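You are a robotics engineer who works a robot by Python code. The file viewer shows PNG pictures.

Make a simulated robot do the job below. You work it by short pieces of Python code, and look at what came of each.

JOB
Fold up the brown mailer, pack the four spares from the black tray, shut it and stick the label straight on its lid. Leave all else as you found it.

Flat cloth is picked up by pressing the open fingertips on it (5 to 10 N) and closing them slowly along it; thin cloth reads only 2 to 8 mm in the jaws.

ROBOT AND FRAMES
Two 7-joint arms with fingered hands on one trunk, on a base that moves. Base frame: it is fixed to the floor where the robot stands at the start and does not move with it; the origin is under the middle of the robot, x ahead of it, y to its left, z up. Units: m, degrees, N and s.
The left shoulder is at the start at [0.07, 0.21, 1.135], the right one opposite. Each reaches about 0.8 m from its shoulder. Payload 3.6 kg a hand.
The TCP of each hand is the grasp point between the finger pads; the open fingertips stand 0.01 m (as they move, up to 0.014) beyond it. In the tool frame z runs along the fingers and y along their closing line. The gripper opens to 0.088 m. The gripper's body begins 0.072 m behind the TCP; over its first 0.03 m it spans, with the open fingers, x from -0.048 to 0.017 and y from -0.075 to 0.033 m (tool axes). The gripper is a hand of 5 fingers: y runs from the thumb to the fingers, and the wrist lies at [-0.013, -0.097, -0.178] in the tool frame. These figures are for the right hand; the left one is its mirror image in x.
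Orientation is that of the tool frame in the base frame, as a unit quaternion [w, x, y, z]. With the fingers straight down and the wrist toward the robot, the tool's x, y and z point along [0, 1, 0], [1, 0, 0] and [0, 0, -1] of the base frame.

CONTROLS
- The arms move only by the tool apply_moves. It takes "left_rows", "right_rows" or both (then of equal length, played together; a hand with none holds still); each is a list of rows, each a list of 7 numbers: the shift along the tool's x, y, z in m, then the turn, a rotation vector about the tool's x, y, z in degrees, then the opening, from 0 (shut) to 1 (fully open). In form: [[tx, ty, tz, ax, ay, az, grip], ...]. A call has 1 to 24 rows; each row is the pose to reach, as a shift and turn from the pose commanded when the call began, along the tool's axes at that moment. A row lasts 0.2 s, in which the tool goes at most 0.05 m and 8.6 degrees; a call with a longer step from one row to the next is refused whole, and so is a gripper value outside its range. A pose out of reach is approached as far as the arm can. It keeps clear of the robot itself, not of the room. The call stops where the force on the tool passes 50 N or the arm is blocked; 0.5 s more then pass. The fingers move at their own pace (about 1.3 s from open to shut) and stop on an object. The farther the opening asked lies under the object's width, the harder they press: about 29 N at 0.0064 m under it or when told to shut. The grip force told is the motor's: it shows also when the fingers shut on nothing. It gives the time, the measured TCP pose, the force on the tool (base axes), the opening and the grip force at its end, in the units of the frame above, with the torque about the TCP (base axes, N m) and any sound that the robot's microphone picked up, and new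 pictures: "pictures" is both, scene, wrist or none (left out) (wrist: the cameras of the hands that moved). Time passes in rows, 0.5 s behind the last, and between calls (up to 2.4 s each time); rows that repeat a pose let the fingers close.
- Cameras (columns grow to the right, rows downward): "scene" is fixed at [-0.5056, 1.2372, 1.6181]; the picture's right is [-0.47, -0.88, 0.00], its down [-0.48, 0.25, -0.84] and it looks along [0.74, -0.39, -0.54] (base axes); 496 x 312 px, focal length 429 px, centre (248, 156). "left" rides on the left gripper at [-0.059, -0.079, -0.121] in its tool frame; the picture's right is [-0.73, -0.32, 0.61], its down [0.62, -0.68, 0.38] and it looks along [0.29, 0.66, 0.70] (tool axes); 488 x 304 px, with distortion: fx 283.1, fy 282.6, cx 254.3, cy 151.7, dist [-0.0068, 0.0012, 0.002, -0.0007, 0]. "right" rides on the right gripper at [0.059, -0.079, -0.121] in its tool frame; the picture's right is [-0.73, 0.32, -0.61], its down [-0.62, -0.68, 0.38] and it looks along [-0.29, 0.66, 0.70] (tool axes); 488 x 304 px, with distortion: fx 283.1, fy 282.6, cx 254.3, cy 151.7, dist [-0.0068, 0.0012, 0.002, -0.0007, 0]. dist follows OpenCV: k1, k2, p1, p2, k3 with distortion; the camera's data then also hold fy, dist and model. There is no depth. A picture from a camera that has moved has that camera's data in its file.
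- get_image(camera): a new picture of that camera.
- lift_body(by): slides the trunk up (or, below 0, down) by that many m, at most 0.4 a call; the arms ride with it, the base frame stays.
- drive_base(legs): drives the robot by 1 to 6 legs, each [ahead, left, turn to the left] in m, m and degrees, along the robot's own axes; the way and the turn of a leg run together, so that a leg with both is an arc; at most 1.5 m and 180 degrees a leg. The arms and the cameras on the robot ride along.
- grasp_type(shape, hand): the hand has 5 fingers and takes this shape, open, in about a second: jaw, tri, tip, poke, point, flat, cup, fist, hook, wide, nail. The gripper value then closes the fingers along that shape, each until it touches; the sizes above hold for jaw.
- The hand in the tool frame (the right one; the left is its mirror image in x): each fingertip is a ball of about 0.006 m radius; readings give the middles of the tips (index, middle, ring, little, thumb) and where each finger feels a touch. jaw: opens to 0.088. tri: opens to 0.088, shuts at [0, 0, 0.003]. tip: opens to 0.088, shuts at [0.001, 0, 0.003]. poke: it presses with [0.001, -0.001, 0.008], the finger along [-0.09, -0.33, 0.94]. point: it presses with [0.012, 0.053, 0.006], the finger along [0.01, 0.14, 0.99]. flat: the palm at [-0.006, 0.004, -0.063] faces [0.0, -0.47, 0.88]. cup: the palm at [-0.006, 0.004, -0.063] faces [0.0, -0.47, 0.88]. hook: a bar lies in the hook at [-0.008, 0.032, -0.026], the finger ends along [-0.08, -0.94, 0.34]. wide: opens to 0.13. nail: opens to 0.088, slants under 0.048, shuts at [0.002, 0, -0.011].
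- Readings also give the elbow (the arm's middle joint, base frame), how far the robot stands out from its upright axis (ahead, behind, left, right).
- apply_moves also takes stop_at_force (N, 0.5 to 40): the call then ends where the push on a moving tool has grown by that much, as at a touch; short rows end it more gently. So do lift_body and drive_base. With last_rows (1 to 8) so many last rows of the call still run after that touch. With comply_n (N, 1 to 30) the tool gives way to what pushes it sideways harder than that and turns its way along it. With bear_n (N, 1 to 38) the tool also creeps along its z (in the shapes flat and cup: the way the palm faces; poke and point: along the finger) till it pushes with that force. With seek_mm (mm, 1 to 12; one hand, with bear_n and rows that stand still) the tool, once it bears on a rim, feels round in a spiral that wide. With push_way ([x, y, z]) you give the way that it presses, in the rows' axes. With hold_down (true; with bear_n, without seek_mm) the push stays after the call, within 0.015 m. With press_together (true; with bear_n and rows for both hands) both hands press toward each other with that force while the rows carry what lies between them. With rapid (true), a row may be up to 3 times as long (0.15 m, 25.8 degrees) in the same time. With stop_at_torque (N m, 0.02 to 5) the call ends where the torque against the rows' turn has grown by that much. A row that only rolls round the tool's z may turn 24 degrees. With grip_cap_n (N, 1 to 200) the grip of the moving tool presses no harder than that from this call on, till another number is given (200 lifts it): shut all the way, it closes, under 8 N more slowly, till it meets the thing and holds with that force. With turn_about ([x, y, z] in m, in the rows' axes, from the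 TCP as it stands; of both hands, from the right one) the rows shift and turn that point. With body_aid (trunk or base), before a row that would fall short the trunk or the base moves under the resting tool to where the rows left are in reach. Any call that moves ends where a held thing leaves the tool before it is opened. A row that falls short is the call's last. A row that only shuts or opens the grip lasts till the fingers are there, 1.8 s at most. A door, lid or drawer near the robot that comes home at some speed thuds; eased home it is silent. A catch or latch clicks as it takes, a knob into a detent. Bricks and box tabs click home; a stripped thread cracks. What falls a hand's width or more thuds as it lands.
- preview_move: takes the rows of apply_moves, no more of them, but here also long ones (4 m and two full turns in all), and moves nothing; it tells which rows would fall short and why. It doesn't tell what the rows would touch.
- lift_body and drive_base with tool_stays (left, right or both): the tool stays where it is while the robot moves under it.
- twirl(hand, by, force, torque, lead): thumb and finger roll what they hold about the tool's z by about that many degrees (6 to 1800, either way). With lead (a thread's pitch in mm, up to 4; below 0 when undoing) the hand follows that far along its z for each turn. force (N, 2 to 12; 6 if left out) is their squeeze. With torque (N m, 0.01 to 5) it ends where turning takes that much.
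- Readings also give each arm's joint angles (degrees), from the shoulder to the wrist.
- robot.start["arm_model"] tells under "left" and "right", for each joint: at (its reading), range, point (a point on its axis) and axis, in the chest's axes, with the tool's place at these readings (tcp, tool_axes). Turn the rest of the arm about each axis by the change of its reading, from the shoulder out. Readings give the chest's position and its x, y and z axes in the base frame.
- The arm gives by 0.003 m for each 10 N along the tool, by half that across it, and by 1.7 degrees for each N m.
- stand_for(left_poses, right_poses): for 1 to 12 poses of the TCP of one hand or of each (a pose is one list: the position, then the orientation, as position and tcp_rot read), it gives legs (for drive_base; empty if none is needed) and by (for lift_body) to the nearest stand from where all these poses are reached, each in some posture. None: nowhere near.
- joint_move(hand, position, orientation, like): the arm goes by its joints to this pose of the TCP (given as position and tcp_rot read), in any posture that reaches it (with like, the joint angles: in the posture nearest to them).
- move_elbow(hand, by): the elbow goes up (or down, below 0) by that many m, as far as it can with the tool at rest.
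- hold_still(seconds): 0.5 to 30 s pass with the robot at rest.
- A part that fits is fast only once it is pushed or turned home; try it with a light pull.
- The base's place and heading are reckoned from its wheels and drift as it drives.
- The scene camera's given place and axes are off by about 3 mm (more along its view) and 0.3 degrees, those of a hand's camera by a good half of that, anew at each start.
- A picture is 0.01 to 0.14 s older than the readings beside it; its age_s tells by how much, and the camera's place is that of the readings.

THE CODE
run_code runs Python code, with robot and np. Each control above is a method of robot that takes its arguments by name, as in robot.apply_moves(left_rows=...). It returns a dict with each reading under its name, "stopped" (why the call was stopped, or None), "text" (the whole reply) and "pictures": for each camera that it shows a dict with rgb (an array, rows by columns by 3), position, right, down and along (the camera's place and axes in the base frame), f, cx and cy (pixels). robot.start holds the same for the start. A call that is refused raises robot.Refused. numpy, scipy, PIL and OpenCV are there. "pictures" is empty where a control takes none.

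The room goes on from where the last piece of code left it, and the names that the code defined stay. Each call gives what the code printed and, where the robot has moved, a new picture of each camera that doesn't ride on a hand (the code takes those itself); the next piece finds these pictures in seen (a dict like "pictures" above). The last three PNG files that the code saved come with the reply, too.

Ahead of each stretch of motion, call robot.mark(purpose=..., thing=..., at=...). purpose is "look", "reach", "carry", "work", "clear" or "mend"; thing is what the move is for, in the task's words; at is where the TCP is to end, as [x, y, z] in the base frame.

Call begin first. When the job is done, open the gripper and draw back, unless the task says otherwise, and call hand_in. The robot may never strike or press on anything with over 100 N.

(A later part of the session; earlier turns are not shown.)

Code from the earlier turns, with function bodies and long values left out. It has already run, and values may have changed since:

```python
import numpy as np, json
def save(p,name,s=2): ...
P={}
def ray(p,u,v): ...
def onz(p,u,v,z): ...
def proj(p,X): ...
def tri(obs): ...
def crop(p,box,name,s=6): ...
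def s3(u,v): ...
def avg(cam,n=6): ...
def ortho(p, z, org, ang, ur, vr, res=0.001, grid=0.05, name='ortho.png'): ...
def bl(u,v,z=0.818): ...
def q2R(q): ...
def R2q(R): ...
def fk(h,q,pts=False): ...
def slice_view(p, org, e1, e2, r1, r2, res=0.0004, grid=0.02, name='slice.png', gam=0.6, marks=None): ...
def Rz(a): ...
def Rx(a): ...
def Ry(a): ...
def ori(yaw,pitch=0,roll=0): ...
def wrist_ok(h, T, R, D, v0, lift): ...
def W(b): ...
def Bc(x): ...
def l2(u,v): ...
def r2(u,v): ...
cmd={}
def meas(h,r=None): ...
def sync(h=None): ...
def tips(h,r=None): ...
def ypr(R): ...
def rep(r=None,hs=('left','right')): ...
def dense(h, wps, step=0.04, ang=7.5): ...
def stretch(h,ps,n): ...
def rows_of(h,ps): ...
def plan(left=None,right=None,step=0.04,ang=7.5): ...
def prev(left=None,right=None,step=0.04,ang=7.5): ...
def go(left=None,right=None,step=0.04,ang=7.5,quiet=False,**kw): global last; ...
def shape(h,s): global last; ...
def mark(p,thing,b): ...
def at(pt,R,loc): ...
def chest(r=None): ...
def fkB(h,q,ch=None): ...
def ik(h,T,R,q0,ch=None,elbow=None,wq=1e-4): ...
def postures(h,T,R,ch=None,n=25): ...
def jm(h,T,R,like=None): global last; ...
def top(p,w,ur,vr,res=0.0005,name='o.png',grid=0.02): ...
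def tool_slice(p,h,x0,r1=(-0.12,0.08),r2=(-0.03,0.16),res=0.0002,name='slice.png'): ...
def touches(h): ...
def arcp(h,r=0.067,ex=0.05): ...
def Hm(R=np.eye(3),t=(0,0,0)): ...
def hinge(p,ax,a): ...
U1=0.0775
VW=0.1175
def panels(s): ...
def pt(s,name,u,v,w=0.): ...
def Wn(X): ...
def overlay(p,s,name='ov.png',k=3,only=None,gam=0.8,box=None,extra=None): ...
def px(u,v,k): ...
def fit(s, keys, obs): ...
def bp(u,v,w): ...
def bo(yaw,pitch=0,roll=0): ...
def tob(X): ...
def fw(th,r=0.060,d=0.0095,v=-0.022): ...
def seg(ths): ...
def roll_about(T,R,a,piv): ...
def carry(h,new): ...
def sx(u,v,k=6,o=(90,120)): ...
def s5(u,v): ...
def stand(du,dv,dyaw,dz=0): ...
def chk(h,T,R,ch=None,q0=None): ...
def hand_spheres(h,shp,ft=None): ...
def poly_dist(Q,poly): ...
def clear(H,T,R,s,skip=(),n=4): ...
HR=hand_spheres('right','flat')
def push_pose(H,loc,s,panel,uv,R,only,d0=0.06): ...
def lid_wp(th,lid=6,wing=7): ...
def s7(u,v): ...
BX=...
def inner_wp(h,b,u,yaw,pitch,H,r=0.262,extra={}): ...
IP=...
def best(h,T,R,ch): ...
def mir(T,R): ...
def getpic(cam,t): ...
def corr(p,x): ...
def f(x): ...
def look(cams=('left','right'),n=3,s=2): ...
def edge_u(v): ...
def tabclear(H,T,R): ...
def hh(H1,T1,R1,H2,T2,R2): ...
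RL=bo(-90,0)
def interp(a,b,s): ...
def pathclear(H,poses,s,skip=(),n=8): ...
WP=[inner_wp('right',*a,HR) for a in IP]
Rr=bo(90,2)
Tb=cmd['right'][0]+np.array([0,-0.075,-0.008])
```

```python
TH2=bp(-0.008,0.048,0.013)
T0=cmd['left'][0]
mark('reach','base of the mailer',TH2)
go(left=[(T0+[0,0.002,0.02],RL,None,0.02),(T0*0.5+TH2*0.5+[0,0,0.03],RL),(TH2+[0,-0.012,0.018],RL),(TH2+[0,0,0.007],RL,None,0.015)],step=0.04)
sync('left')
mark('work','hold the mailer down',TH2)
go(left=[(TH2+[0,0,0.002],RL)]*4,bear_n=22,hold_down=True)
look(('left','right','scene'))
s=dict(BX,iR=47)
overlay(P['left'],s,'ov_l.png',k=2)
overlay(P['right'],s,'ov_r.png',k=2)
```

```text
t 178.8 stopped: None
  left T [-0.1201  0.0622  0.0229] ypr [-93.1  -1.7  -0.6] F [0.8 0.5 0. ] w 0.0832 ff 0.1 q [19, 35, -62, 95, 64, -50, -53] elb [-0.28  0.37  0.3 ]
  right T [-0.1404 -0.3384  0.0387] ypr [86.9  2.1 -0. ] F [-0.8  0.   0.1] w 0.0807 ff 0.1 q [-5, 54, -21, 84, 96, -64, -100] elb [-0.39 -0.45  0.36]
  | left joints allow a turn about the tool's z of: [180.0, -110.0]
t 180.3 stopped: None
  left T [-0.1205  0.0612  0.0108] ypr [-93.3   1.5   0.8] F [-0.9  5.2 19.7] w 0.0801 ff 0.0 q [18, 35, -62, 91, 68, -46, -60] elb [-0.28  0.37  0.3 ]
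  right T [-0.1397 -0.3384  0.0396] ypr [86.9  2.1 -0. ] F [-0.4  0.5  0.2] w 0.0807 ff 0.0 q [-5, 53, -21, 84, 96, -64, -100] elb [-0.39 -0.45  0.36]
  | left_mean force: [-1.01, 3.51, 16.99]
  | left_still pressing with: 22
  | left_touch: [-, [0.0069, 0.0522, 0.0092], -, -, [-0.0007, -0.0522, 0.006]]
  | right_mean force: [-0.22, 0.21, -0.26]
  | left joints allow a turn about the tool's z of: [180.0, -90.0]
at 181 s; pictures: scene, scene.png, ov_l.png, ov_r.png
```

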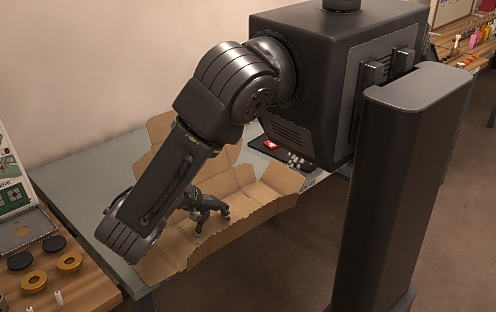

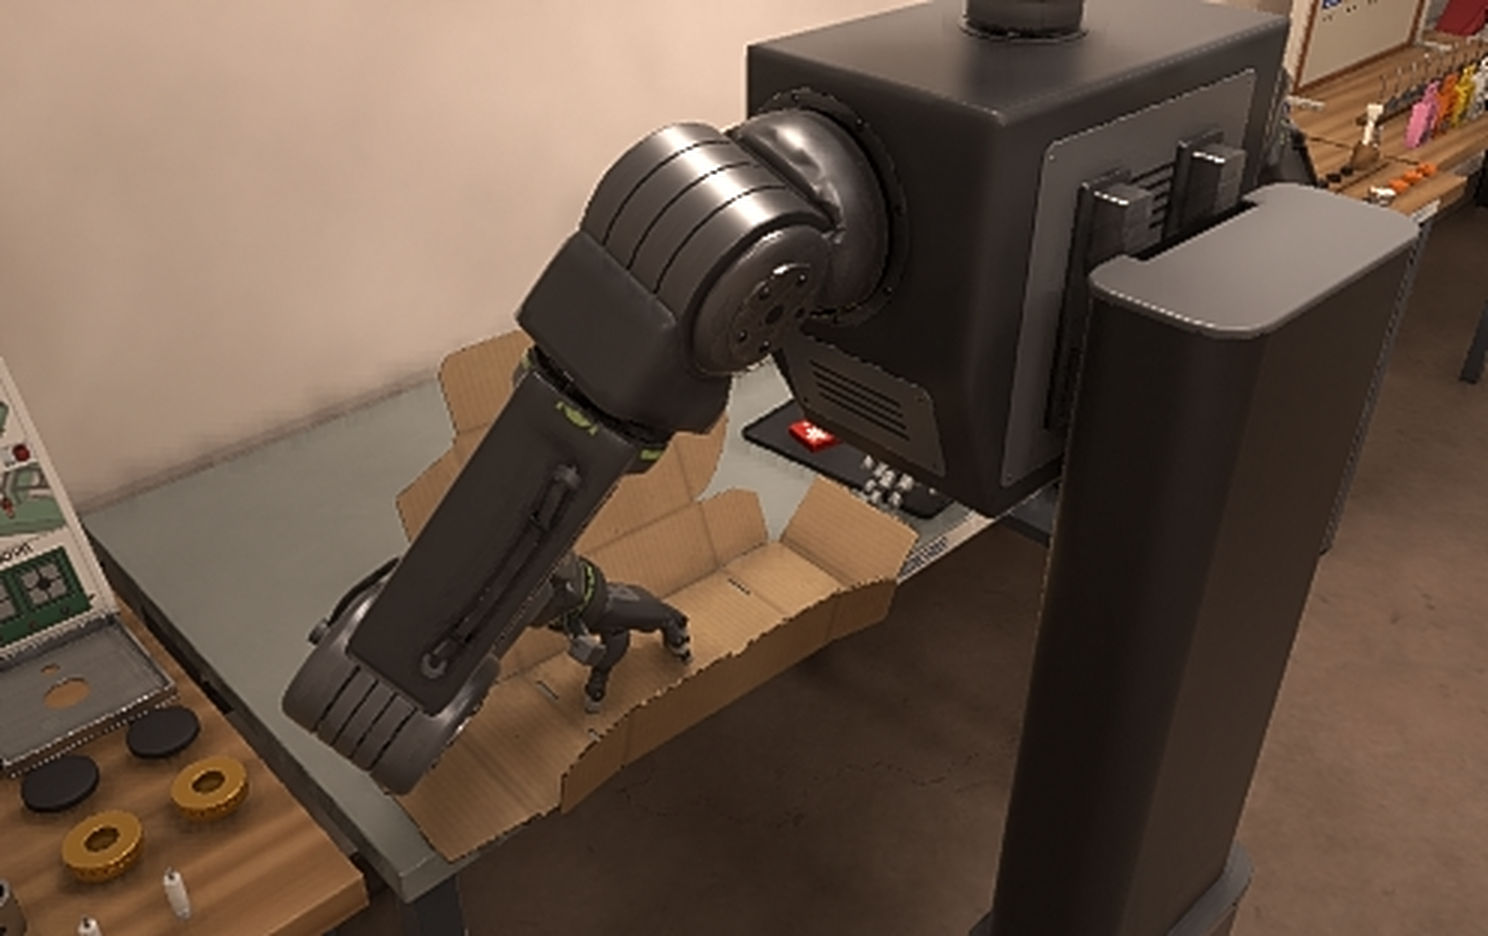

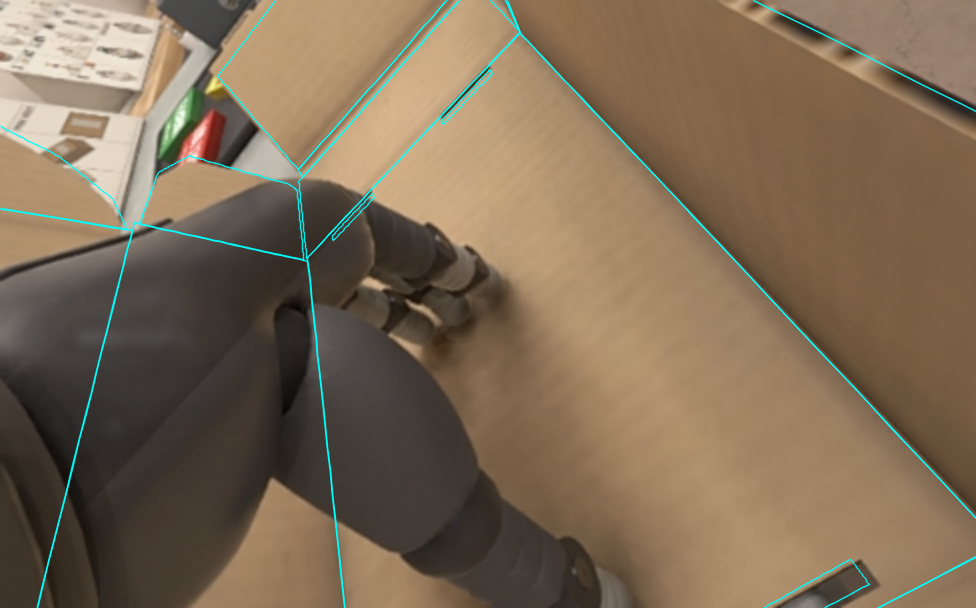

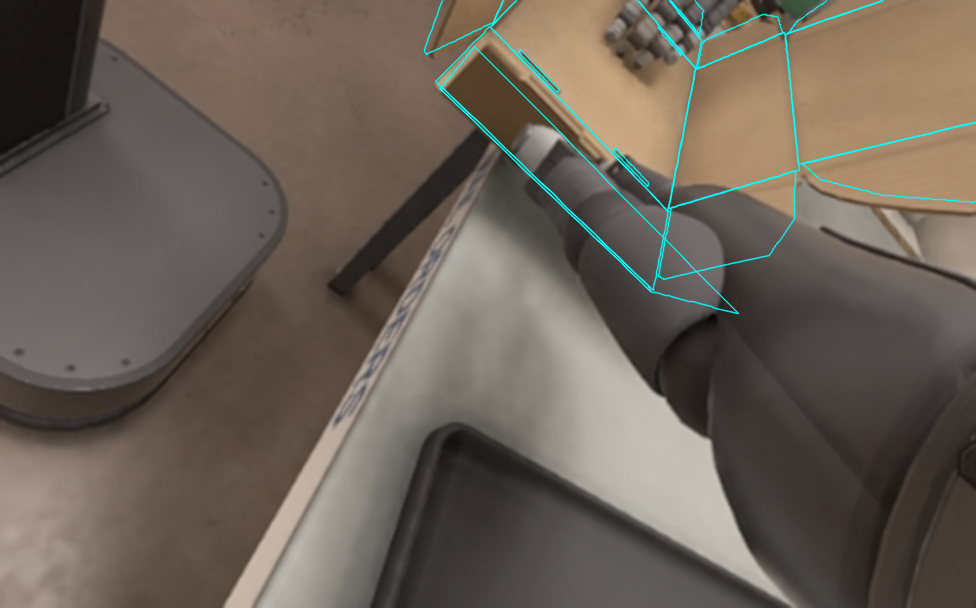

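```python
WQ=[inner_wp('right',b,0,90,2,HR) for b in (56,72,88,104,120,136,152,166,182)]
for w in WQ: print(w[0].round(3),w[2][2],w[2][3],tabclear(HR,*w[:2]))
mark('work','fold the right inner wall',WQ[-1][0])
go(right=[w[:2] for w in WQ[:-1]],step=0.02)
go(right=[WQ[-1][:2]],step=0.005,stop_at_force=5)
look(('left','right'))
s=dict(BX,iR=180)
overlay(P['left'],s,'ov_l.png',k=2)
overlay(P['right'],s,'ov_r.png',k=2)
```

```text
[-0.144 -0.318  0.03 ] f1_1.0 [0.0, -0.262, -0.009] (0.0424, 'f1_1.0')
[-0.143 -0.305  0.04 ] f1_1.0 [0.0, -0.263, -0.009] (0.0527, 'f1_1.0')
[-0.142 -0.289  0.046] f1_1.0 [0.0, -0.263, -0.009] (0.059, 'f1_1.0')
[-0.141 -0.272  0.048] f1_1.0 [0.0, -0.263, -0.009] (0.0607, 'f1_1.0')
[-0.14  -0.255  0.045] f1_1.0 [0.0, -0.263, -0.009] (0.0577, 'f1_1.0')
[-0.139 -0.24   0.038] f1_1.0 [0.0, -0.263, -0.009] (0.0502, 'f1_1.0')
[-0.138 -0.228  0.026] f1_1.0 [0.0, -0.263, -0.009] (0.0389, 'f1_1.0')
[-0.138 -0.22   0.014] f1_1.0 [0.0, -0.263, -0.009] (0.0267, 'f1_1.0')
[-0.138 -0.215 -0.002] f1_1.0 [0.0, -0.263, -0.009] (0.011, 'f1_1.0')
t 183.3 stopped: None
  left T [-0.1208  0.0616  0.0112] ypr [-93.6   1.3   0.7] F [-0.8  4.2 20.7] w 0.0795 ff 0.2 q [18, 35, -62, 91, 68, -46, -60] elb [-0.28  0.36  0.3 ]
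  right T [-0.1391 -0.2217  0.0137] ypr [86.8  2.3 -0. ] F [-0.3 -1.2  0.1] w 0.0807 ff 0.0 q [-2, 44, -30, 91, 81, -57, -85] elb [-0.38 -0.41  0.32]
  | left_still pressing with: 22
  | left_touch: [-, [0.0076, 0.0523, 0.0084], -, -, [-0.0027, -0.053, 0.0063]]
  | right_touch: [-, [-0.009, 0.0917, -0.0129], -, -, -]
  | right joints allow a turn about the tool's z of: [100.0, -190.0]
t 184.8 stopped: None
  left T [-0.1225  0.0614  0.0111] ypr [-93.5   1.6   0.9] F [-0.6  5.5 22. ] w 0.0808 ff 0.0 q [18, 35, -62, 91, 68, -46, -60] elb [-0.28  0.36  0.3 ]
  right T [-0.1375 -0.2164 -0.0018] ypr [86.9  2.4 -0.2] F [-1.1 -1.6  2.3] w 0.0807 ff 0.1 q [-1, 41, -31, 87, 81, -57, -87] elb [-0.38 -0.4   0.31]
  | left_still pressing with: 22
  | left_touch: [-, [0.0064, 0.0522, 0.0101], -, -, [-0.0023, -0.0512, 0.0074]]
  | right_touch: [-, [-0.0087, 0.092, -0.0134], [-0.0278, 0.0814, -0.0127], -, -]
  | right joints allow a turn about the tool's z of: [100.0, -190.0]
at 185 s; pictures: scene, right.png, ov_l.png, ov_r.png
```

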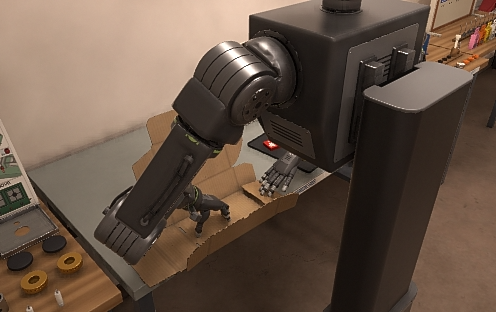

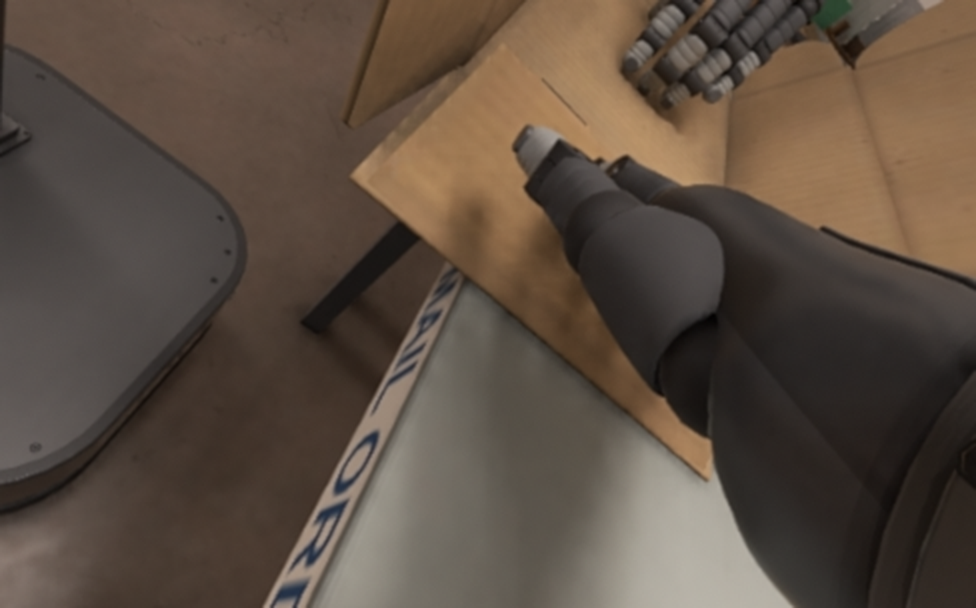

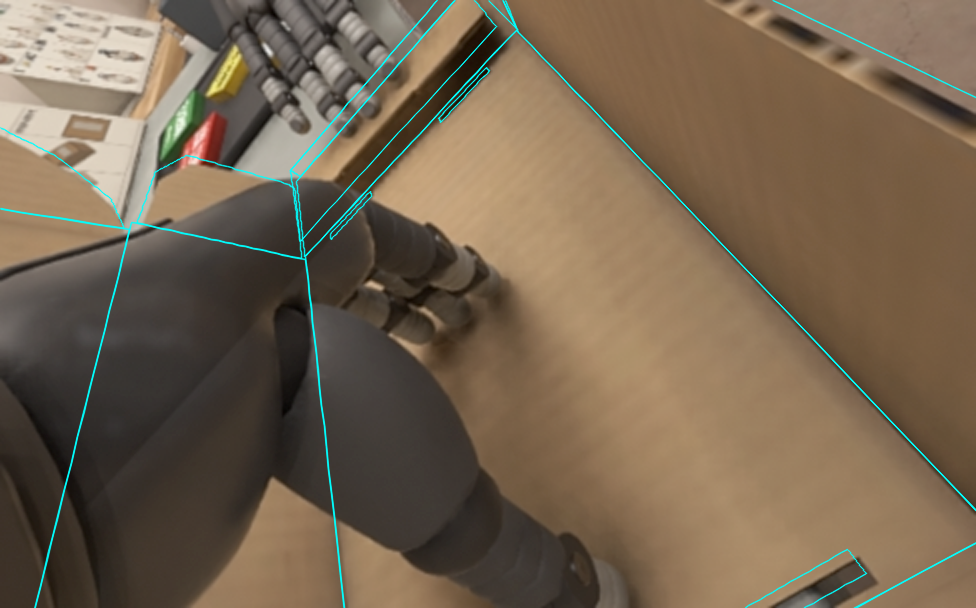

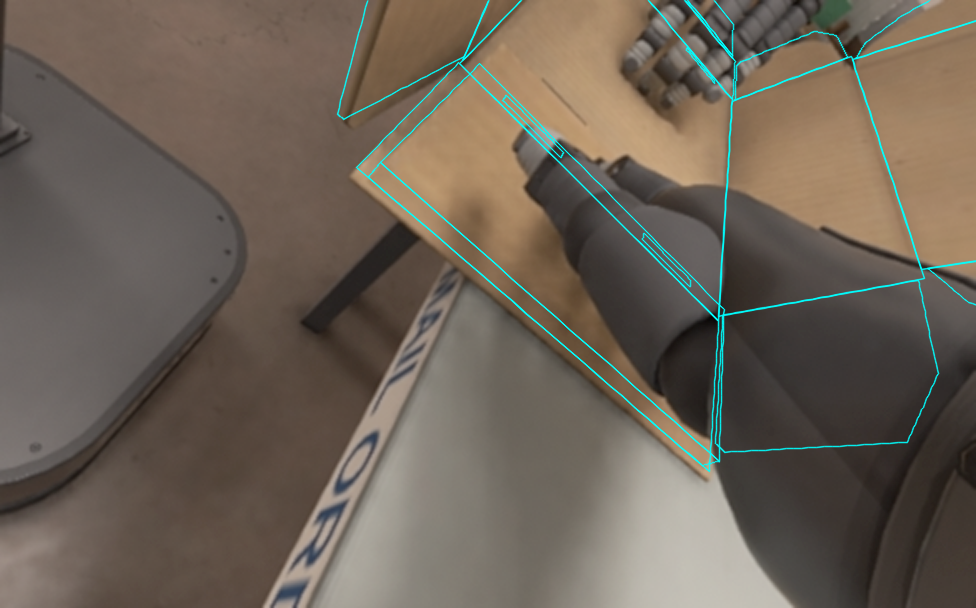

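```python
JAW=[[0.005,0.05,0.003],[-0.009,0.05,0.003],[-0.023,0.051,0],[-0.036,0.049,-0.016],[0,-0.05,0.001]]
HJ={'right':hand_spheres('right','jaw',JAW),'left':hand_spheres('left','jaw',np.array(JAW)*[-1,1,1])}
HF={'right':HR,'left':(HR[0]*[-1,1,1],HR[1],HR[2])}
def ear_wp(h,fb,a,yaw,pitch,locx,r=0.052,hgt=0.034,extra={},roll=0):
    sg,n=(1,'R') if h=='right' else (-1,'L'); R=bo(sg*yaw,pitch,sg*roll); k='e'+fb+n; s=dict(BX,**{k:a}); s.update(extra)
    j=-1 if fb=='f' else 1
    T,c=push_pose(HJ[h],np.array([locx*sg,0.05,0.003]),s,k,(j*(U1+hgt),-sg*(VW+r)),R,(k,)); return T,R,c,s
def show(h,w,skip,Ho=None,To=None,Ro=None):
    T,R,c,s=w; H=HJ[h]
    print(tob(T).round(3),c[2],c[3][:2],'| oth',[x[:3] for x in clear(H,T,R,s,skip=skip,n=3)],'| hh',hh(H,T,R,Ho,To,Ro)[0] if Ho else '')
sR=dict(iR=80)
EF=[(-10,65,0,-0.025,0.05,0.03,76),(10,68,0,-0.025,0.05,0.03,90),(35,75,0,-0.022,0.05,0.03,88),(60,82,0,-0.018,0.05,0.03,84),(85,90,0,-0.008,0.05,0.03,78),(110,96,0,0.003,0.05,0.03,72),(130,102,0,0.005,0.05,0.03,69),(145,106,0,0.005,0.052,0.03,67)]
q=None
for a,y,p,lx,r_,hg,fw in EF:
    w=ear_wp('right','f',a,y,p,lx,r_,hg,dict(sR,front=fw)); show('right',w,('efR',),HJ['left'],*meas('left')); q=chk('right',w[0],w[1],None,q)
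print()
EB=[(0,95,8,0.005,0.055,0.03,72),(15,95,6,0.005,0.053,0.03,86),(38,92,3,0.005,0.05,0.03,84),(62,90,0,0.003,0.05,0.03,80),(86,88,0,-0.008,0.05,0.03,74),(110,82,0,-0.022,0.05,0.03,68),(130,74,0,-0.025,0.05,0.03,65),(145,68,0,-0.025,0.052,0.03,63)]
for a,y,p,lx,r_,hg,fw in EB:
    w=ear_wp('right','b',a,y,p,lx,r_,hg,dict(sR,back=fw,efR=70)); show('right',w,('ebR',),HJ['left'],*meas('left')); q=chk('right',w[0],w[1],None,q)
```

```text
[-0.164 -0.197  0.026] f3_0.6 [-0.147, -0.175] | oth [(0.0172, 'table', 'f0_1.0'), (0.0436, 'oR', 'f2_1.0'), (0.0438, 'front', 'f1_0.5')] | hh 0.1798
right [-45, 28, -8, 118, 49, -45, -62] 0.0 [-0.57 -0.35  0.34]
[-0.128 -0.207  0.036] f3_1.0 [-0.126, -0.174] | oth [(0.0204, 'iR', 'f3_0.1'), (0.027, 'table', 'f0_1.0'), (0.0285, 'oR', 'f2_1.0')] | hh 0.1712
right [-39, 31, -8, 117, 53, -50, -62] 0.0 [-0.54 -0.36  0.33]
[-0.099 -0.211  0.036] f3_1.0 [-0.126, -0.179] | oth [(0.0142, 'iR', 'palm'), (0.0245, 'oR', 'f1_1.0'), (0.0275, 'table', 'f0_1.0')] | hh 0.1608
right [-31, 34, -10, 113, 58, -56, -66] 0.0 [-0.51 -0.37  0.31]
[-0.07  -0.203  0.04 ] f3_1.0 [-0.125, -0.186] | oth [(0.0146, 'iR', 'th_0.3'), (0.0275, 'oR', 'f0_1.0'), (0.0305, 'table', 'f0_1.0')] | hh 0.1425
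right [-22, 35, -14, 110, 61, -62, -70] 0.0 [-0.47 -0.37  0.3 ]
[-0.044 -0.186  0.045] f1_0.6 [-0.137, -0.174] | oth [(0.0055, 'iR', 'th_0.6'), (0.0334, 'oR', 'f0_1.0'), (0.0345, 'front', 'f0_1.0')] | hh 0.1189
right [-13, 33, -19, 106, 62, -68, -73] 0.0 [-0.43 -0.37  0.29]
[-0.031 -0.159  0.05 ] f0_1.0 [-0.108, -0.166] | oth [(-0.0038, 'iR', 'th_1.0'), (0.0353, 'sR', 'th_1.0'), (0.0381, 'base', 'f0_1.0')] | hh 0.0887
right [-6, 31, -23, 104, 60, -73, -74] 0.0 [-0.4  -0.35  0.28]
[-0.032 -0.14   0.05 ] f0_1.0 [-0.108, -0.167] | oth [(0.0152, 'iR', 'th_1.0'), (0.0374, 'sR', 'th_1.0'), (0.0378, 'base', 'f0_1.0')] | hh 0.0695
right [-3, 29, -27, 103, 60, -75, -77] 0.0 [-0.39 -0.35  0.27]
[-0.036 -0.127  0.048] f0_1.0 [-0.108, -0.169] | oth [(0.029, 'iR', 'th_1.0'), (0.0312, 'front', 'f0_1.0'), (0.0362, 'base', 'f0_1.0')] | hh 0.0558
right [-2, 28, -30, 102, 59, -77, -78] 0.0 [-0.38 -0.34  0.27]

[ 0.115 -0.222  0.021] f0_0.5 [0.14, -0.188] | oth [(0.007, 'table', 'th_1.0'), (0.0292, 'iR', 'f0_0.0'), (0.0296, 'oR', 'f0_1.0')] | hh 0.1772
right [22, 23, -19, 56, 75, -79, -103] 0.0 [-0.27 -0.32  0.29]
[ 0.084 -0.22   0.031] f0_1.0 [0.107, -0.17] | oth [(0.0104, 'iR', 'palm'), (0.0183, 'table', 'th_1.0'), (0.0243, 'oR', 'f0_1.0')] | hh 0.1651
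right [13, 26, -18, 70, 73, -79, -96] 0.0 [-0.31 -0.34  0.28]
[ 0.064 -0.212  0.036] f0_1.0 [0.108, -0.168] | oth [(0.0153, 'iR', 'palm'), (0.0222, 'wR', 'f2_0.1'), (0.0256, 'table', 'th_1.0')] | hh 0.1528
right [8, 27, -18, 80, 69, -76, -88] 0.0 [-0.34 -0.34  0.28]
[ 0.047 -0.2    0.042] f1_0.5 [0.148, -0.162] | oth [(0.0134, 'iR', 'th_0.3'), (0.0152, 'wR', 'f3_0.4'), (0.028, 'back', 'f3_1.0')] | hh 0.1381
right [4, 28, -18, 89, 64, -75, -80] 0.0 [-0.35 -0.34  0.28]
[ 0.029 -0.185  0.048] f1_0.6 [0.137, -0.174] | oth [(0.0046, 'iR', 'th_0.6'), (0.0277, 'back', 'f3_1.0'), (0.0303, 'wR', 'f3_0.6')] | hh 0.1195
right [0, 28, -18, 95, 62, -74, -75] 0.0 [-0.37 -0.34  0.27]
[ 0.013 -0.156  0.053] f2_1.0 [0.111, -0.168] | oth [(-0.0006, 'iR', 'th_1.0'), (0.0377, 'sR', 'th_1.0'), (0.0388, 'back', 'f3_1.0')] | hh 0.0895
right [-5, 25, -18, 101, 55, -71, -66] 0.0 [-0.4  -0.33  0.27]
[ 0.013 -0.133  0.052] f2_1.0 [0.11, -0.171] | oth [(0.0235, 'iR', 'th_1.0'), (0.0324, 'efR', 'th_0.8'), (0.0364, 'back', 'f3_1.0')] | hh 0.069
right [-7, 20, -18, 103, 47, -68, -57] 0.0 [-0.41 -0.31  0.26]
[ 0.017 -0.116  0.049] f2_1.0 [0.11, -0.172] | oth [(0.0173, 'efR', 'th_1.0'), (0.0301, 'back', 'f3_1.0'), (0.0372, 'base', 'f0_1.0')] | hh 0.0565
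right [-8, 17, -18, 104, 41, -66, -52] 0.0 [-0.41 -0.29  0.25]
at 185 s; pictures: none, as the robot has not moved
```

```python
def ear_paths(h,fw=76,bw=72,e0=-10,ia=80):
    sg,n=(1,'R') if h=='right' else (-1,'L'); sR={'i'+n:ia}
    EF=[(e0,65,0,-0.025,0.05,0.03,0),(12,68,0,-0.025,0.05,0.03,10),(38,74,0,-0.022,0.05,0.03,10),(62,80,0,-0.018,0.05,0.03,7),(86,86,0,-0.008,0.05,0.03,2),(110,90,0,0.003,0.05,0.03,-4),(130,93,0,0.005,0.05,0.03,-7),(145,95,0,0.005,0.052,0.03,-9)]
    EB=[(0,72,4,0.005,0.055,0.03,0),(16,72,3,0.005,0.053,0.03,10),(40,72,2,0.005,0.05,0.03,10),(64,72,0,0.003,0.05,0.03,7),(88,72,0,-0.012,0.05,0.03,2),(110,70,0,-0.022,0.05,0.03,-4),(130,68,0,-0.025,0.05,0.03,-7),(145,66,0,-0.025,0.052,0.03,-9)]
    F=[ear_wp(h,'f',a,y,p,lx,r_,hg,dict(sR,front=fw+d)) for a,y,p,lx,r_,hg,d in EF]
    Bk=[ear_wp(h,'b',a,y,p,lx,r_,hg,dict(sR,back=bw+d,**{'ef'+n:70})) for a,y,p,lx,r_,hg,d in EB]
    return F,Bk
FW,BW=ear_paths('right')
q=None
for w in FW: show('right',w,('efR',)); q=chk('right',w[0],w[1],None,q)
for w in BW: show('right',w,('ebR',)); q=chk('right',w[0],w[1],None,q)
RET=[WQ[6][:2],WQ[4][:2],(WQ[2][0]+[0,-0.004,0.008],WQ[2][1]),(bp(-0.02,-0.335,0.065),bo(86,2)),(bp(-0.09,-0.315,0.06),bo(72,0))]
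pathclear(HR,RET[2:],dict(BX,iR=75))
AP=[RET[-1],(bp(-0.165,-0.255,0.04),bo(65,0)),(FW[0][0]+Rz(BX['yaw'])@[-0.008,0,0],FW[0][1])]
pathclear(HJ['right'],AP,dict(BX,iR=75))
```

```text
[-0.164 -0.197  0.026] f3_0.6 [-0.147, -0.175] | oth [(0.0172, 'table', 'f0_1.0'), (0.0436, 'oR', 'f2_1.0'), (0.0438, 'front', 'f1_0.5')] | hh 
right [-45, 28, -8, 118, 49, -45, -62] 0.0 [-0.57 -0.35  0.34]
[-0.13  -0.207  0.035] f3_1.0 [-0.126, -0.175] | oth [(0.0204, 'iR', 'f3_0.1'), (0.0264, 'table', 'f0_1.0'), (0.0282, 'oR', 'f2_1.0')] | hh 
right [-39, 31, -8, 117, 53, -50, -62] 0.0 [-0.54 -0.36  0.33]
[-0.098 -0.21   0.037] f3_1.0 [-0.126, -0.18] | oth [(0.0151, 'iR', 'palm'), (0.0251, 'oR', 'f1_1.0'), (0.0281, 'table', 'f0_1.0')] | hh 
right [-31, 34, -10, 114, 57, -55, -65] 0.0 [-0.51 -0.37  0.31]
[-0.071 -0.2    0.04 ] f3_1.0 [-0.124, -0.187] | oth [(0.0126, 'iR', 'th_0.3'), (0.0283, 'oR', 'f0_1.0'), (0.0296, 'front', 'f0_1.0')] | hh 
right [-23, 34, -14, 111, 59, -61, -68] 0.0 [-0.47 -0.37  0.3 ]
[-0.047 -0.185  0.046] f1_0.6 [-0.137, -0.175] | oth [(0.0036, 'iR', 'th_0.6'), (0.0335, 'oR', 'f0_1.0'), (0.0339, 'front', 'f0_1.0')] | hh 
right [-15, 33, -18, 108, 60, -66, -70] 0.0 [-0.44 -0.37  0.29]
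[-0.036 -0.16   0.05 ] f0_1.0 [-0.108, -0.166] | oth [(-0.0048, 'iR', 'th_1.0'), (0.0355, 'sR', 'th_1.0'), (0.0381, 'base', 'f0_1.0')] | hh 
right [-10, 30, -21, 106, 58, -69, -70] 0.0 [-0.42 -0.35  0.28]
[-0.039 -0.142  0.05 ] f0_1.0 [-0.108, -0.167] | oth [(0.0125, 'iR', 'th_1.0'), (0.0365, 'sR', 'th_1.0'), (0.0378, 'base', 'f0_1.0')] | hh 
right [-8, 29, -24, 106, 57, -71, -70] 0.0 [-0.41 -0.35  0.27]
[-0.046 -0.129  0.048] f0_1.0 [-0.108, -0.169] | oth [(0.0246, 'iR', 'th_1.0'), (0.0312, 'front', 'f0_1.0'), (0.0362, 'base', 'f0_1.0')] | hh 
right [-8, 28, -26, 106, 56, -71, -70] 0.0 [-0.41 -0.34  0.27]
[ 0.101 -0.222  0.023] f0_0.4 [0.146, -0.189] | oth [(0.0121, 'table', 'th_1.0'), (0.0187, 'iR', 'palm'), (0.0332, 'oR', 'f0_1.0')] | hh 
right [7, 25, -14, 77, 67, -65, -77] 0.0 [-0.34 -0.33  0.27]
[ 0.072 -0.222  0.033] f0_0.5 [0.141, -0.184] | oth [(0.0099, 'iR', 'palm'), (0.0229, 'table', 'th_1.0'), (0.0239, 'oR', 'f0_1.0')] | hh 
right [1, 27, -13, 86, 65, -65, -72] 0.0 [-0.37 -0.34  0.27]
[ 0.047 -0.211  0.037] f0_0.5 [0.142, -0.182] | oth [(0.0152, 'iR', 'palm'), (0.0271, 'oR', 'f0_1.0'), (0.0281, 'table', 'th_1.0')] | hh 
right [-4, 28, -13, 93, 62, -64, -68] 0.0 [-0.39 -0.35  0.27]
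[ 0.031 -0.197  0.043] f0_1.0 [0.107, -0.169] | oth [(0.0094, 'iR', 'th_0.3'), (0.0256, 'wR', 'f3_0.5'), (0.0312, 'oR', 'f0_1.0')] | hh 
right [-6, 28, -14, 98, 57, -65, -63] 0.0 [-0.4  -0.34  0.27]
[ 0.011 -0.178  0.048] f1_0.6 [0.136, -0.177] | oth [(-0.0039, 'iR', 'th_0.6'), (0.0342, 'efR', 'f0_1.0'), (0.0355, 'back', 'f3_1.0')] | hh 
right [-9, 27, -15, 103, 54, -65, -59] 0.0 [-0.42 -0.34  0.27]
[ 0.004 -0.15   0.053] f1_0.8 [0.122, -0.187] | oth [(0.0079, 'iR', 'th_1.0'), (0.0383, 'sR', 'th_1.0'), (0.0399, 'back', 'f3_1.0')] | hh 
right [-10, 24, -17, 106, 48, -65, -54] 0.0 [-0.42 -0.32  0.26]
[ 0.008 -0.129  0.052] f2_1.0 [0.11, -0.171] | oth [(0.0232, 'efR', 'th_0.8'), (0.0291, 'iR', 'th_1.0'), (0.037, 'back', 'f3_1.0')] | hh 
right [-10, 20, -18, 106, 43, -64, -50] 0.0 [-0.42 -0.31  0.26]
[ 0.016 -0.115  0.049] f2_1.0 [0.11, -0.172] | oth [(0.0138, 'efR', 'th_1.0'), (0.0303, 'back', 'f3_1.0'), (0.0372, 'base', 'f0_1.0')] | hh 
right [-9, 18, -19, 104, 40, -64, -48] 0.0 [-0.41 -0.29  0.25]
  seg 0 (-0.006, 'iR', 'f1_1.0', [-0.0, -0.275, -0.0]) tab (0.067, 'f1_1.0')
  seg 1 (0.0016, 'iR', 'f1_1.0', [-0.054, -0.279, -0.011]) tab (0.0711, 'f2_1.0')
  seg 0 (0.0189, 'iR', 'f2_0.6', [-0.088, -0.285, -0.023]) tab (0.0577, 'f2_1.0')
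  seg 1 (0.0036, 'efR', 'f3_0.9', [-0.138, -0.194, -0.012]) tab (0.0876, 'f3_1.0')
at 185 s; pictures: none, as the robot has not moved
```

```python
RET=[WQ[6][:2],WQ[4][:2],(WQ[2][0]+[0,-0.004,0.006],WQ[2][1]),(bp(-0.02,-0.345,0.06),bo(86,2)),(bp(-0.09,-0.325,0.06),bo(72,0))]
mark('clear','right inner wall',RET[-1][0])
go(right=RET,step=0.035)
shape('right','jaw')
look(('left','right'))
s=dict(BX,iR=80)
overlay(P['left'],s,'ov_l.png',k=2)
overlay(P['right'],s,'ov_r.png',k=2)
```

```text
t 188.3 stopped: None
  left T [-0.1224  0.0618  0.011 ] ypr [-93.5   1.5   0.8] F [-0.   5.9 21.6] w 0.079 ff 0.0 q [18, 35, -62, 91, 68, -46, -60] elb [-0.28  0.36  0.3 ]
  right T [-0.2233 -0.3057  0.0598] ypr [69.   0.1 -0.1] F [0.3 0.1 0. ] w 0.0807 ff 0.1 q [-37, 64, -11, 108, 93, -35, -78] elb [-0.46 -0.48  0.42]
  | left_still pressing with: 22
  | left_touch: [-, [0.0071, 0.0537, 0.0086], -, -, [-0.0031, -0.0528, 0.0072]]
  | right joints allow a turn about the tool's z of: [90.0, -190.0]
right jaw [[0.0049, 0.0516, 0.0028], [-0.0096, 0.051, 0.0025], [-0.0233, 0.0535, 0.0002], [-0.0368, 0.0498, -0.0178], [0.0065, -0.0444, 0.0024]]
at 189 s; pictures: scene, right.png, ov_l.png, ov_r.png
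```

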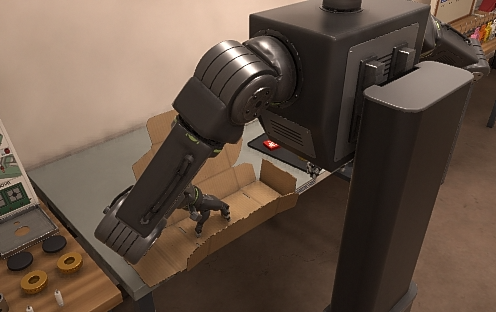

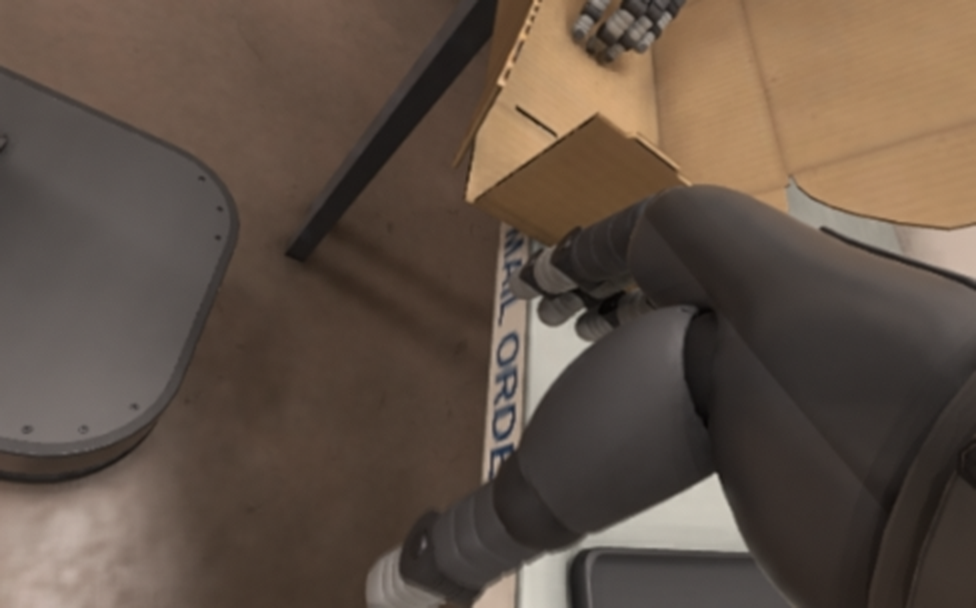

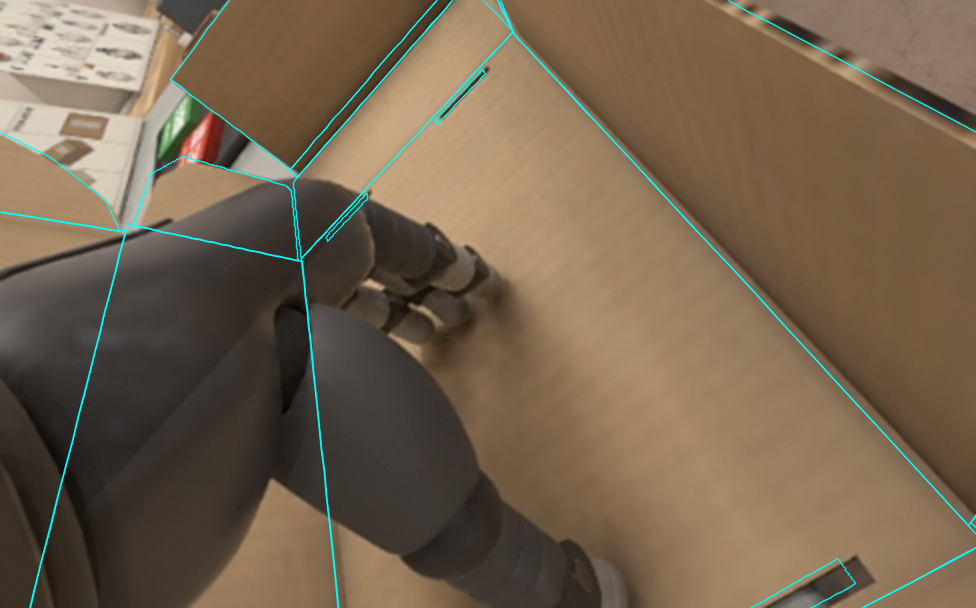

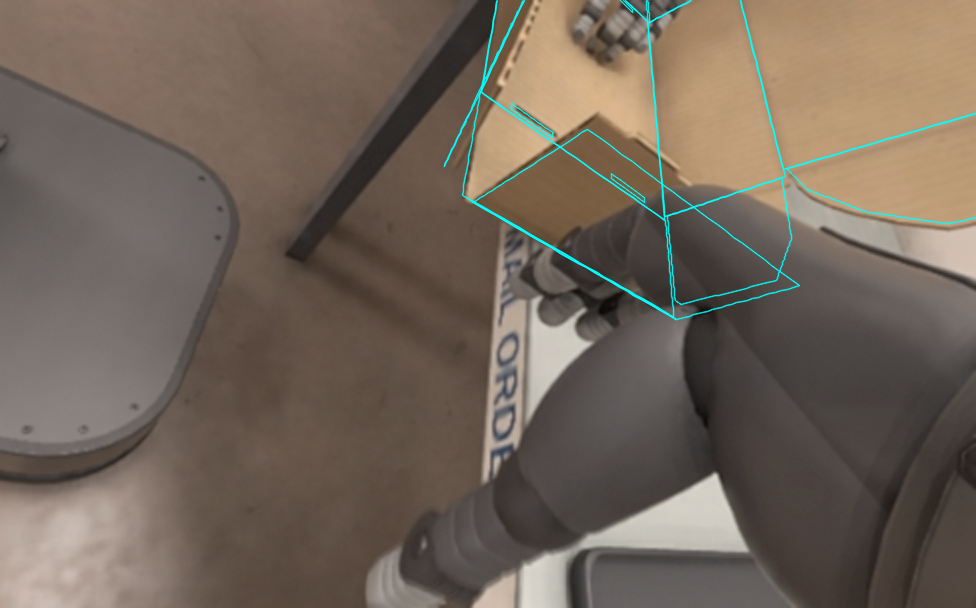

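```python
BX['iR']=86
AP=[(bp(-0.165,-0.255,0.04),bo(65,0)),(FW[0][0]+Rz(BX['yaw'])@[-0.008,0,0],FW[0][1])]
mark('work','fold the front right ear in',FW[4][0])
go(right=AP+[w[:2]+(None,0.015) for w in FW[1:5]],step=0.035)
look(('left','right','scene'))
s=FW[4][3]
overlay(P['left'],s,'ov_l.png',k=2)
overlay(P['right'],s,'ov_r.png',k=2)
overlay(P['scene'],s,'ov_s.png',k=5,box=(190,130,340,260))
```

```text
t 193.3 stopped: None
  left T [-0.1223  0.0612  0.0109] ypr [-93.5   1.5   0.9] F [ 0.9  5.2 20.8] w 0.0794 ff 0.0 q [18, 35, -62, 91, 68, -46, -60] elb [-0.28  0.36  0.3 ]
  right T [-0.1737 -0.168   0.0451] ypr [82.8 -0.4 -0.1] F [-0.9 -1.3 -0.3] w 0.0816 ff 0.0 q [-9, 44, -31, 108, 64, -55, -63] elb [-0.41 -0.41  0.32]
  | left_still pressing with: 22
  | left_touch: [-, [0.0067, 0.052, 0.0096], -, -, [-0.0026, -0.0532, 0.008]]
  | right_touch: [-, [-0.0092, 0.0616, -0.0103], -, -, -]
  | right joints allow a turn about the tool's z of: [80.0, -200.0]
at 194 s; pictures: scene, ov_l.png, ov_r.png, ov_s.png
```

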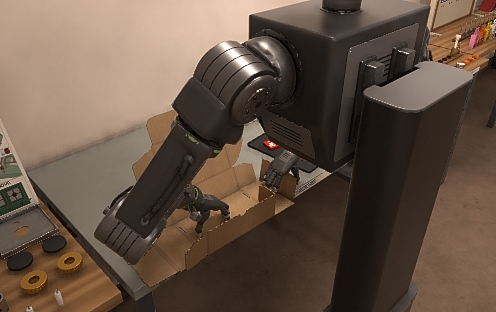

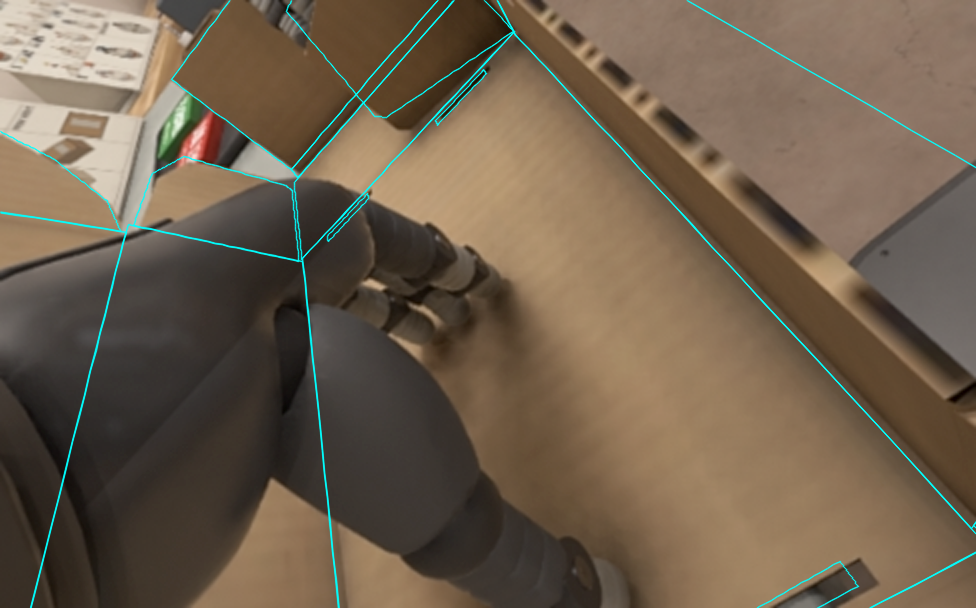

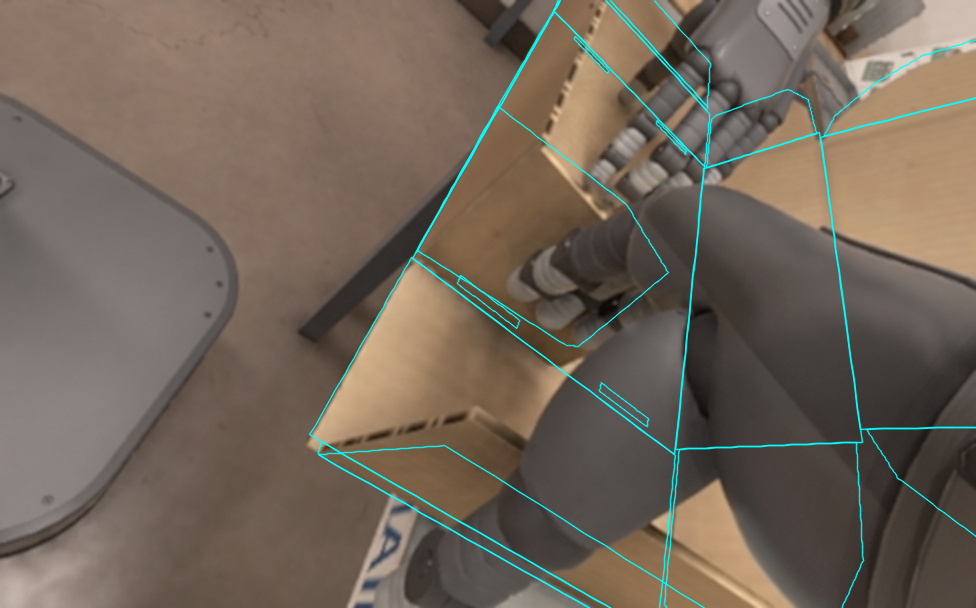

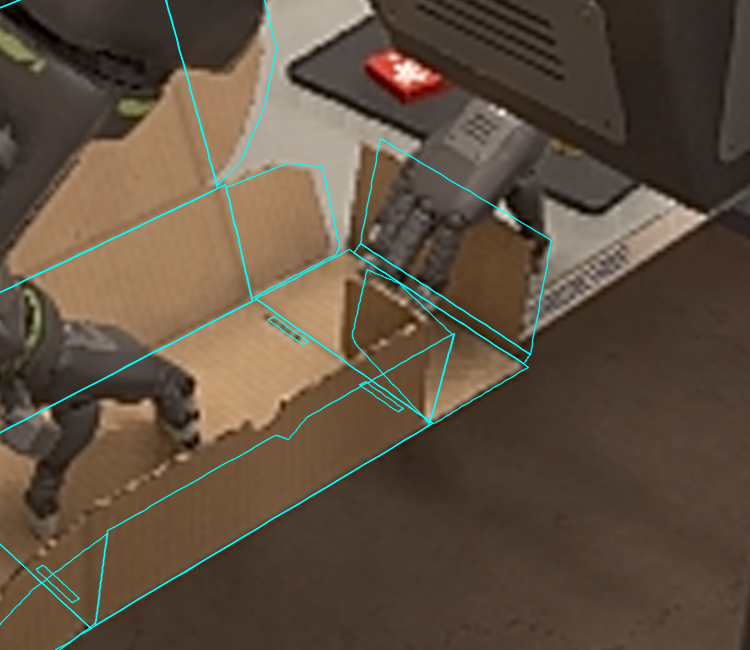

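```python
mark('work','fold the front right ear in',FW[7][0])
go(right=[w[:2] for w in FW[5:]],step=0.015)
look(('left','right','scene'))
s=FW[7][3]
overlay(P['left'],s,'ov_l.png',k=2)
overlay(P['right'],s,'ov_r.png',k=2)
overlay(P['scene'],s,'ov_s.png',k=5,box=(190,130,340,260))
```

```text
t 195.5 stopped: None
  left T [-0.1223  0.0616  0.0109] ypr [-93.5   1.5   0.6] F [-1.3  4.3 21.1] w 0.0785 ff 0.1 q [18, 35, -62, 91, 68, -46, -60] elb [-0.28  0.36  0.3 ]
  right T [-0.1675 -0.1126  0.0486] ypr [91.9 -0.3 -0.2] F [ 1.1 -1.9  0.8] w 0.0812 ff 0.1 q [-1, 37, -38, 107, 60, -62, -63] elb [-0.38 -0.38  0.29]
  | left_still pressing with: 22
  | left_touch: [-, [0.0066, 0.0536, 0.0092], -, -, [-0.0036, -0.0532, 0.0073]]
  | right_touch: [[0.008, 0.0552, 0.0061], -, -, -, [-0.0002, -0.0456, 0.0032]]
  | right joints allow a turn about the tool's z of: [80.0, -200.0]
at 196 s; pictures: scene, ov_l.png, ov_r.png, ov_s.png
```

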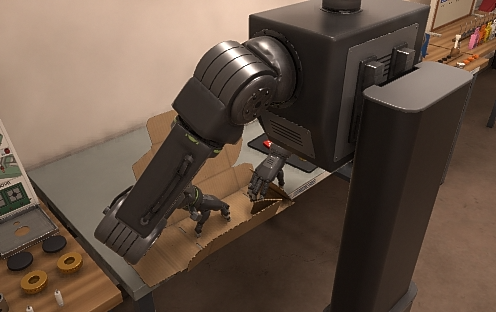

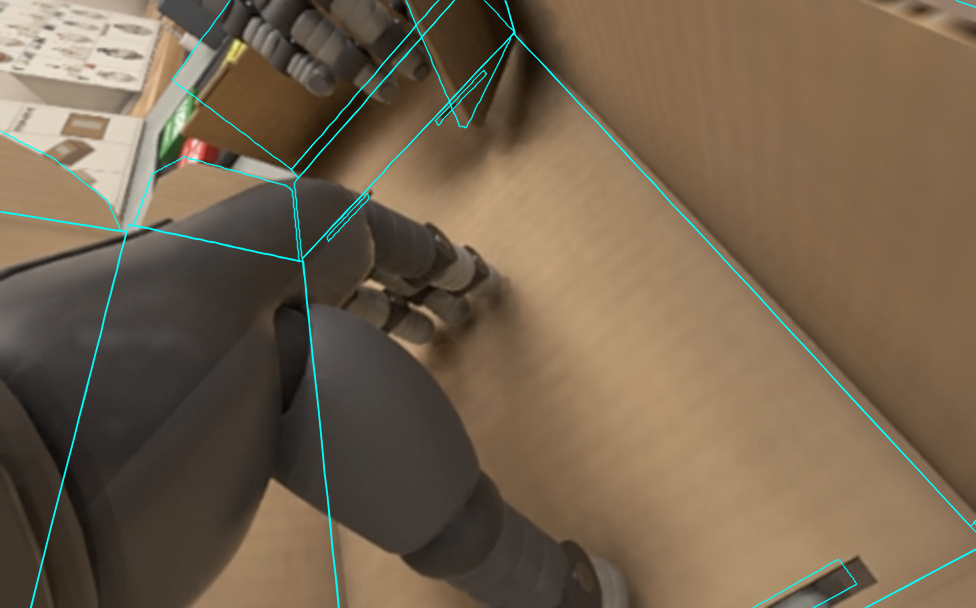

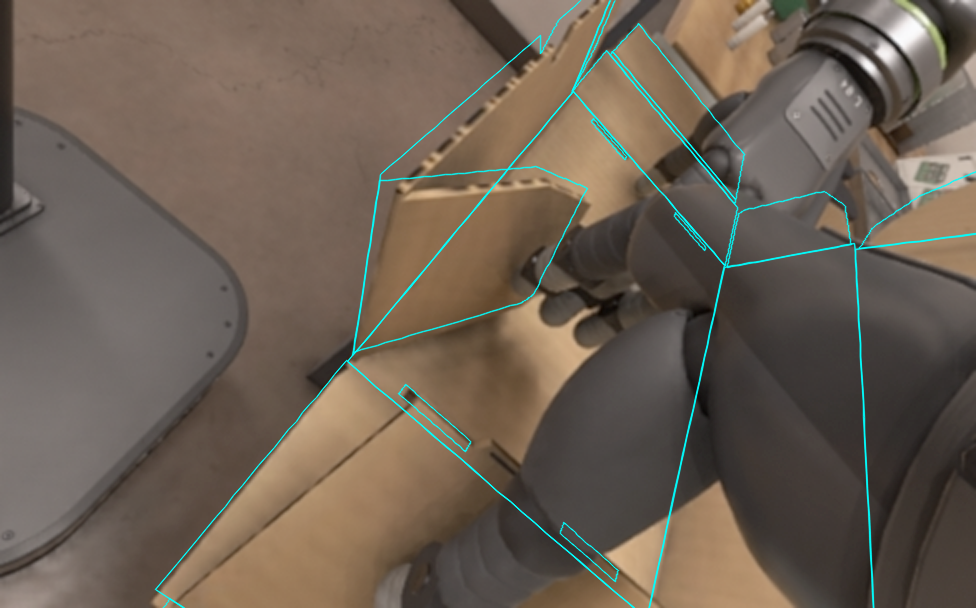

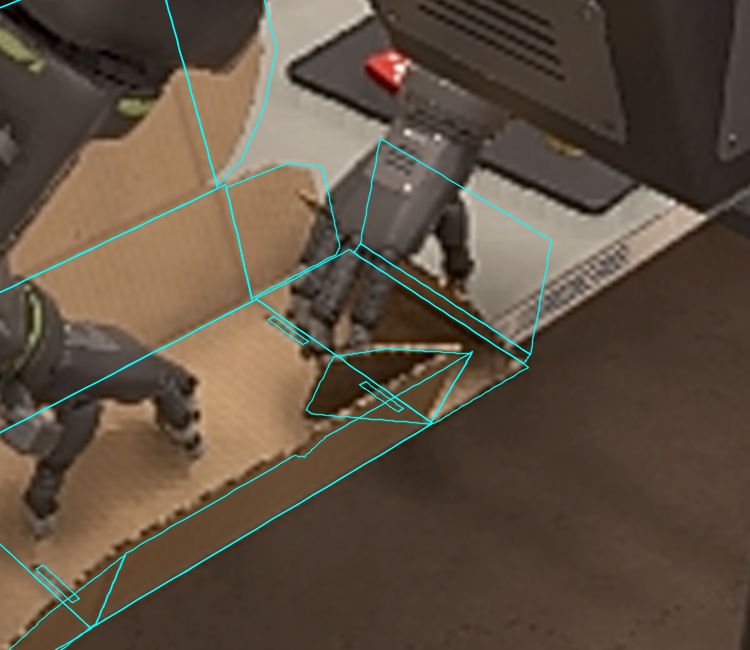

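```python
BX.update(efR=72)
def fin(h,u,v,w,yaw,pitch=0,loc=(-0.009,0.05,0.003)):
    sg=1 if h=='right' else -1; R=bo(sg*yaw,pitch); return (at(bp(u,sg*v,w),R,np.array(loc)*[sg,1,1]),R)
def trans(h,BW):
    return [fin(h,-0.015,-0.115,0.06,88),fin(h,0.015,-0.165,0.085,80),fin(h,0.055,-0.205,0.105,74,2),fin(h,0.115,-0.212,0.10,72,4),fin(h,0.142,-0.205,0.06,72,4),(BW[0][0]+Rz(BX['yaw'])@[0.007,0,0],BW[0][1])]
TR=trans('right',BW)
pathclear(HJ['right'],[cmd['right']]+TR,BX,skip=('efR',))
print([tob(t[0]).round(3) for t in TR])
prev(right=TR+[w[:2] for w in BW[1:]])
```

```text
seg 0 (-0.009, 'iR', 'th_0.8', [-0.03, -0.278, -0.002]) tab (0.0392, 'f1_1.0')
  seg 1 (-0.0061, 'iR', 'th_0.8', [-0.028, -0.28, -0.006]) tab (0.054, 'f0_1.0')
  seg 2 (0.0149, 'iR', 'f1_1.0', [0.05, -0.3, 0.01]) tab (0.079, 'f0_1.0')
  seg 3 (0.0134, 'iR', 'f0_1.0', [0.072, -0.3, 0.006]) tab (0.0885, 'th_1.0')
  seg 4 (0.0216, 'ebR', 'f0_1.0', [0.155, -0.202, -0.022]) tab (0.0485, 'th_1.0')
  seg 5 (0.0061, 'ebR', 'f0_0.4', [0.149, -0.189, -0.014]) tab (0.0121, 'th_1.0')
[array([-0.026, -0.165,  0.063]), array([-0.003, -0.213,  0.088]), array([ 0.033, -0.251,  0.106]), array([ 0.091, -0.257,  0.1  ]), array([ 0.118, -0.25 ,  0.06 ]), array([ 0.108, -0.222,  0.023])]
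19 rows; every row is in reach
right fingertips at the last pose, as now bent (base frame): [[0.377, 0.798, 0.866], [0.393, 0.805, 0.867], [0.406, 0.802, 0.87], [0.419, 0.798, 0.886], [0.365, 0.712, 0.869]]
at 198 s; pictures: scene
```

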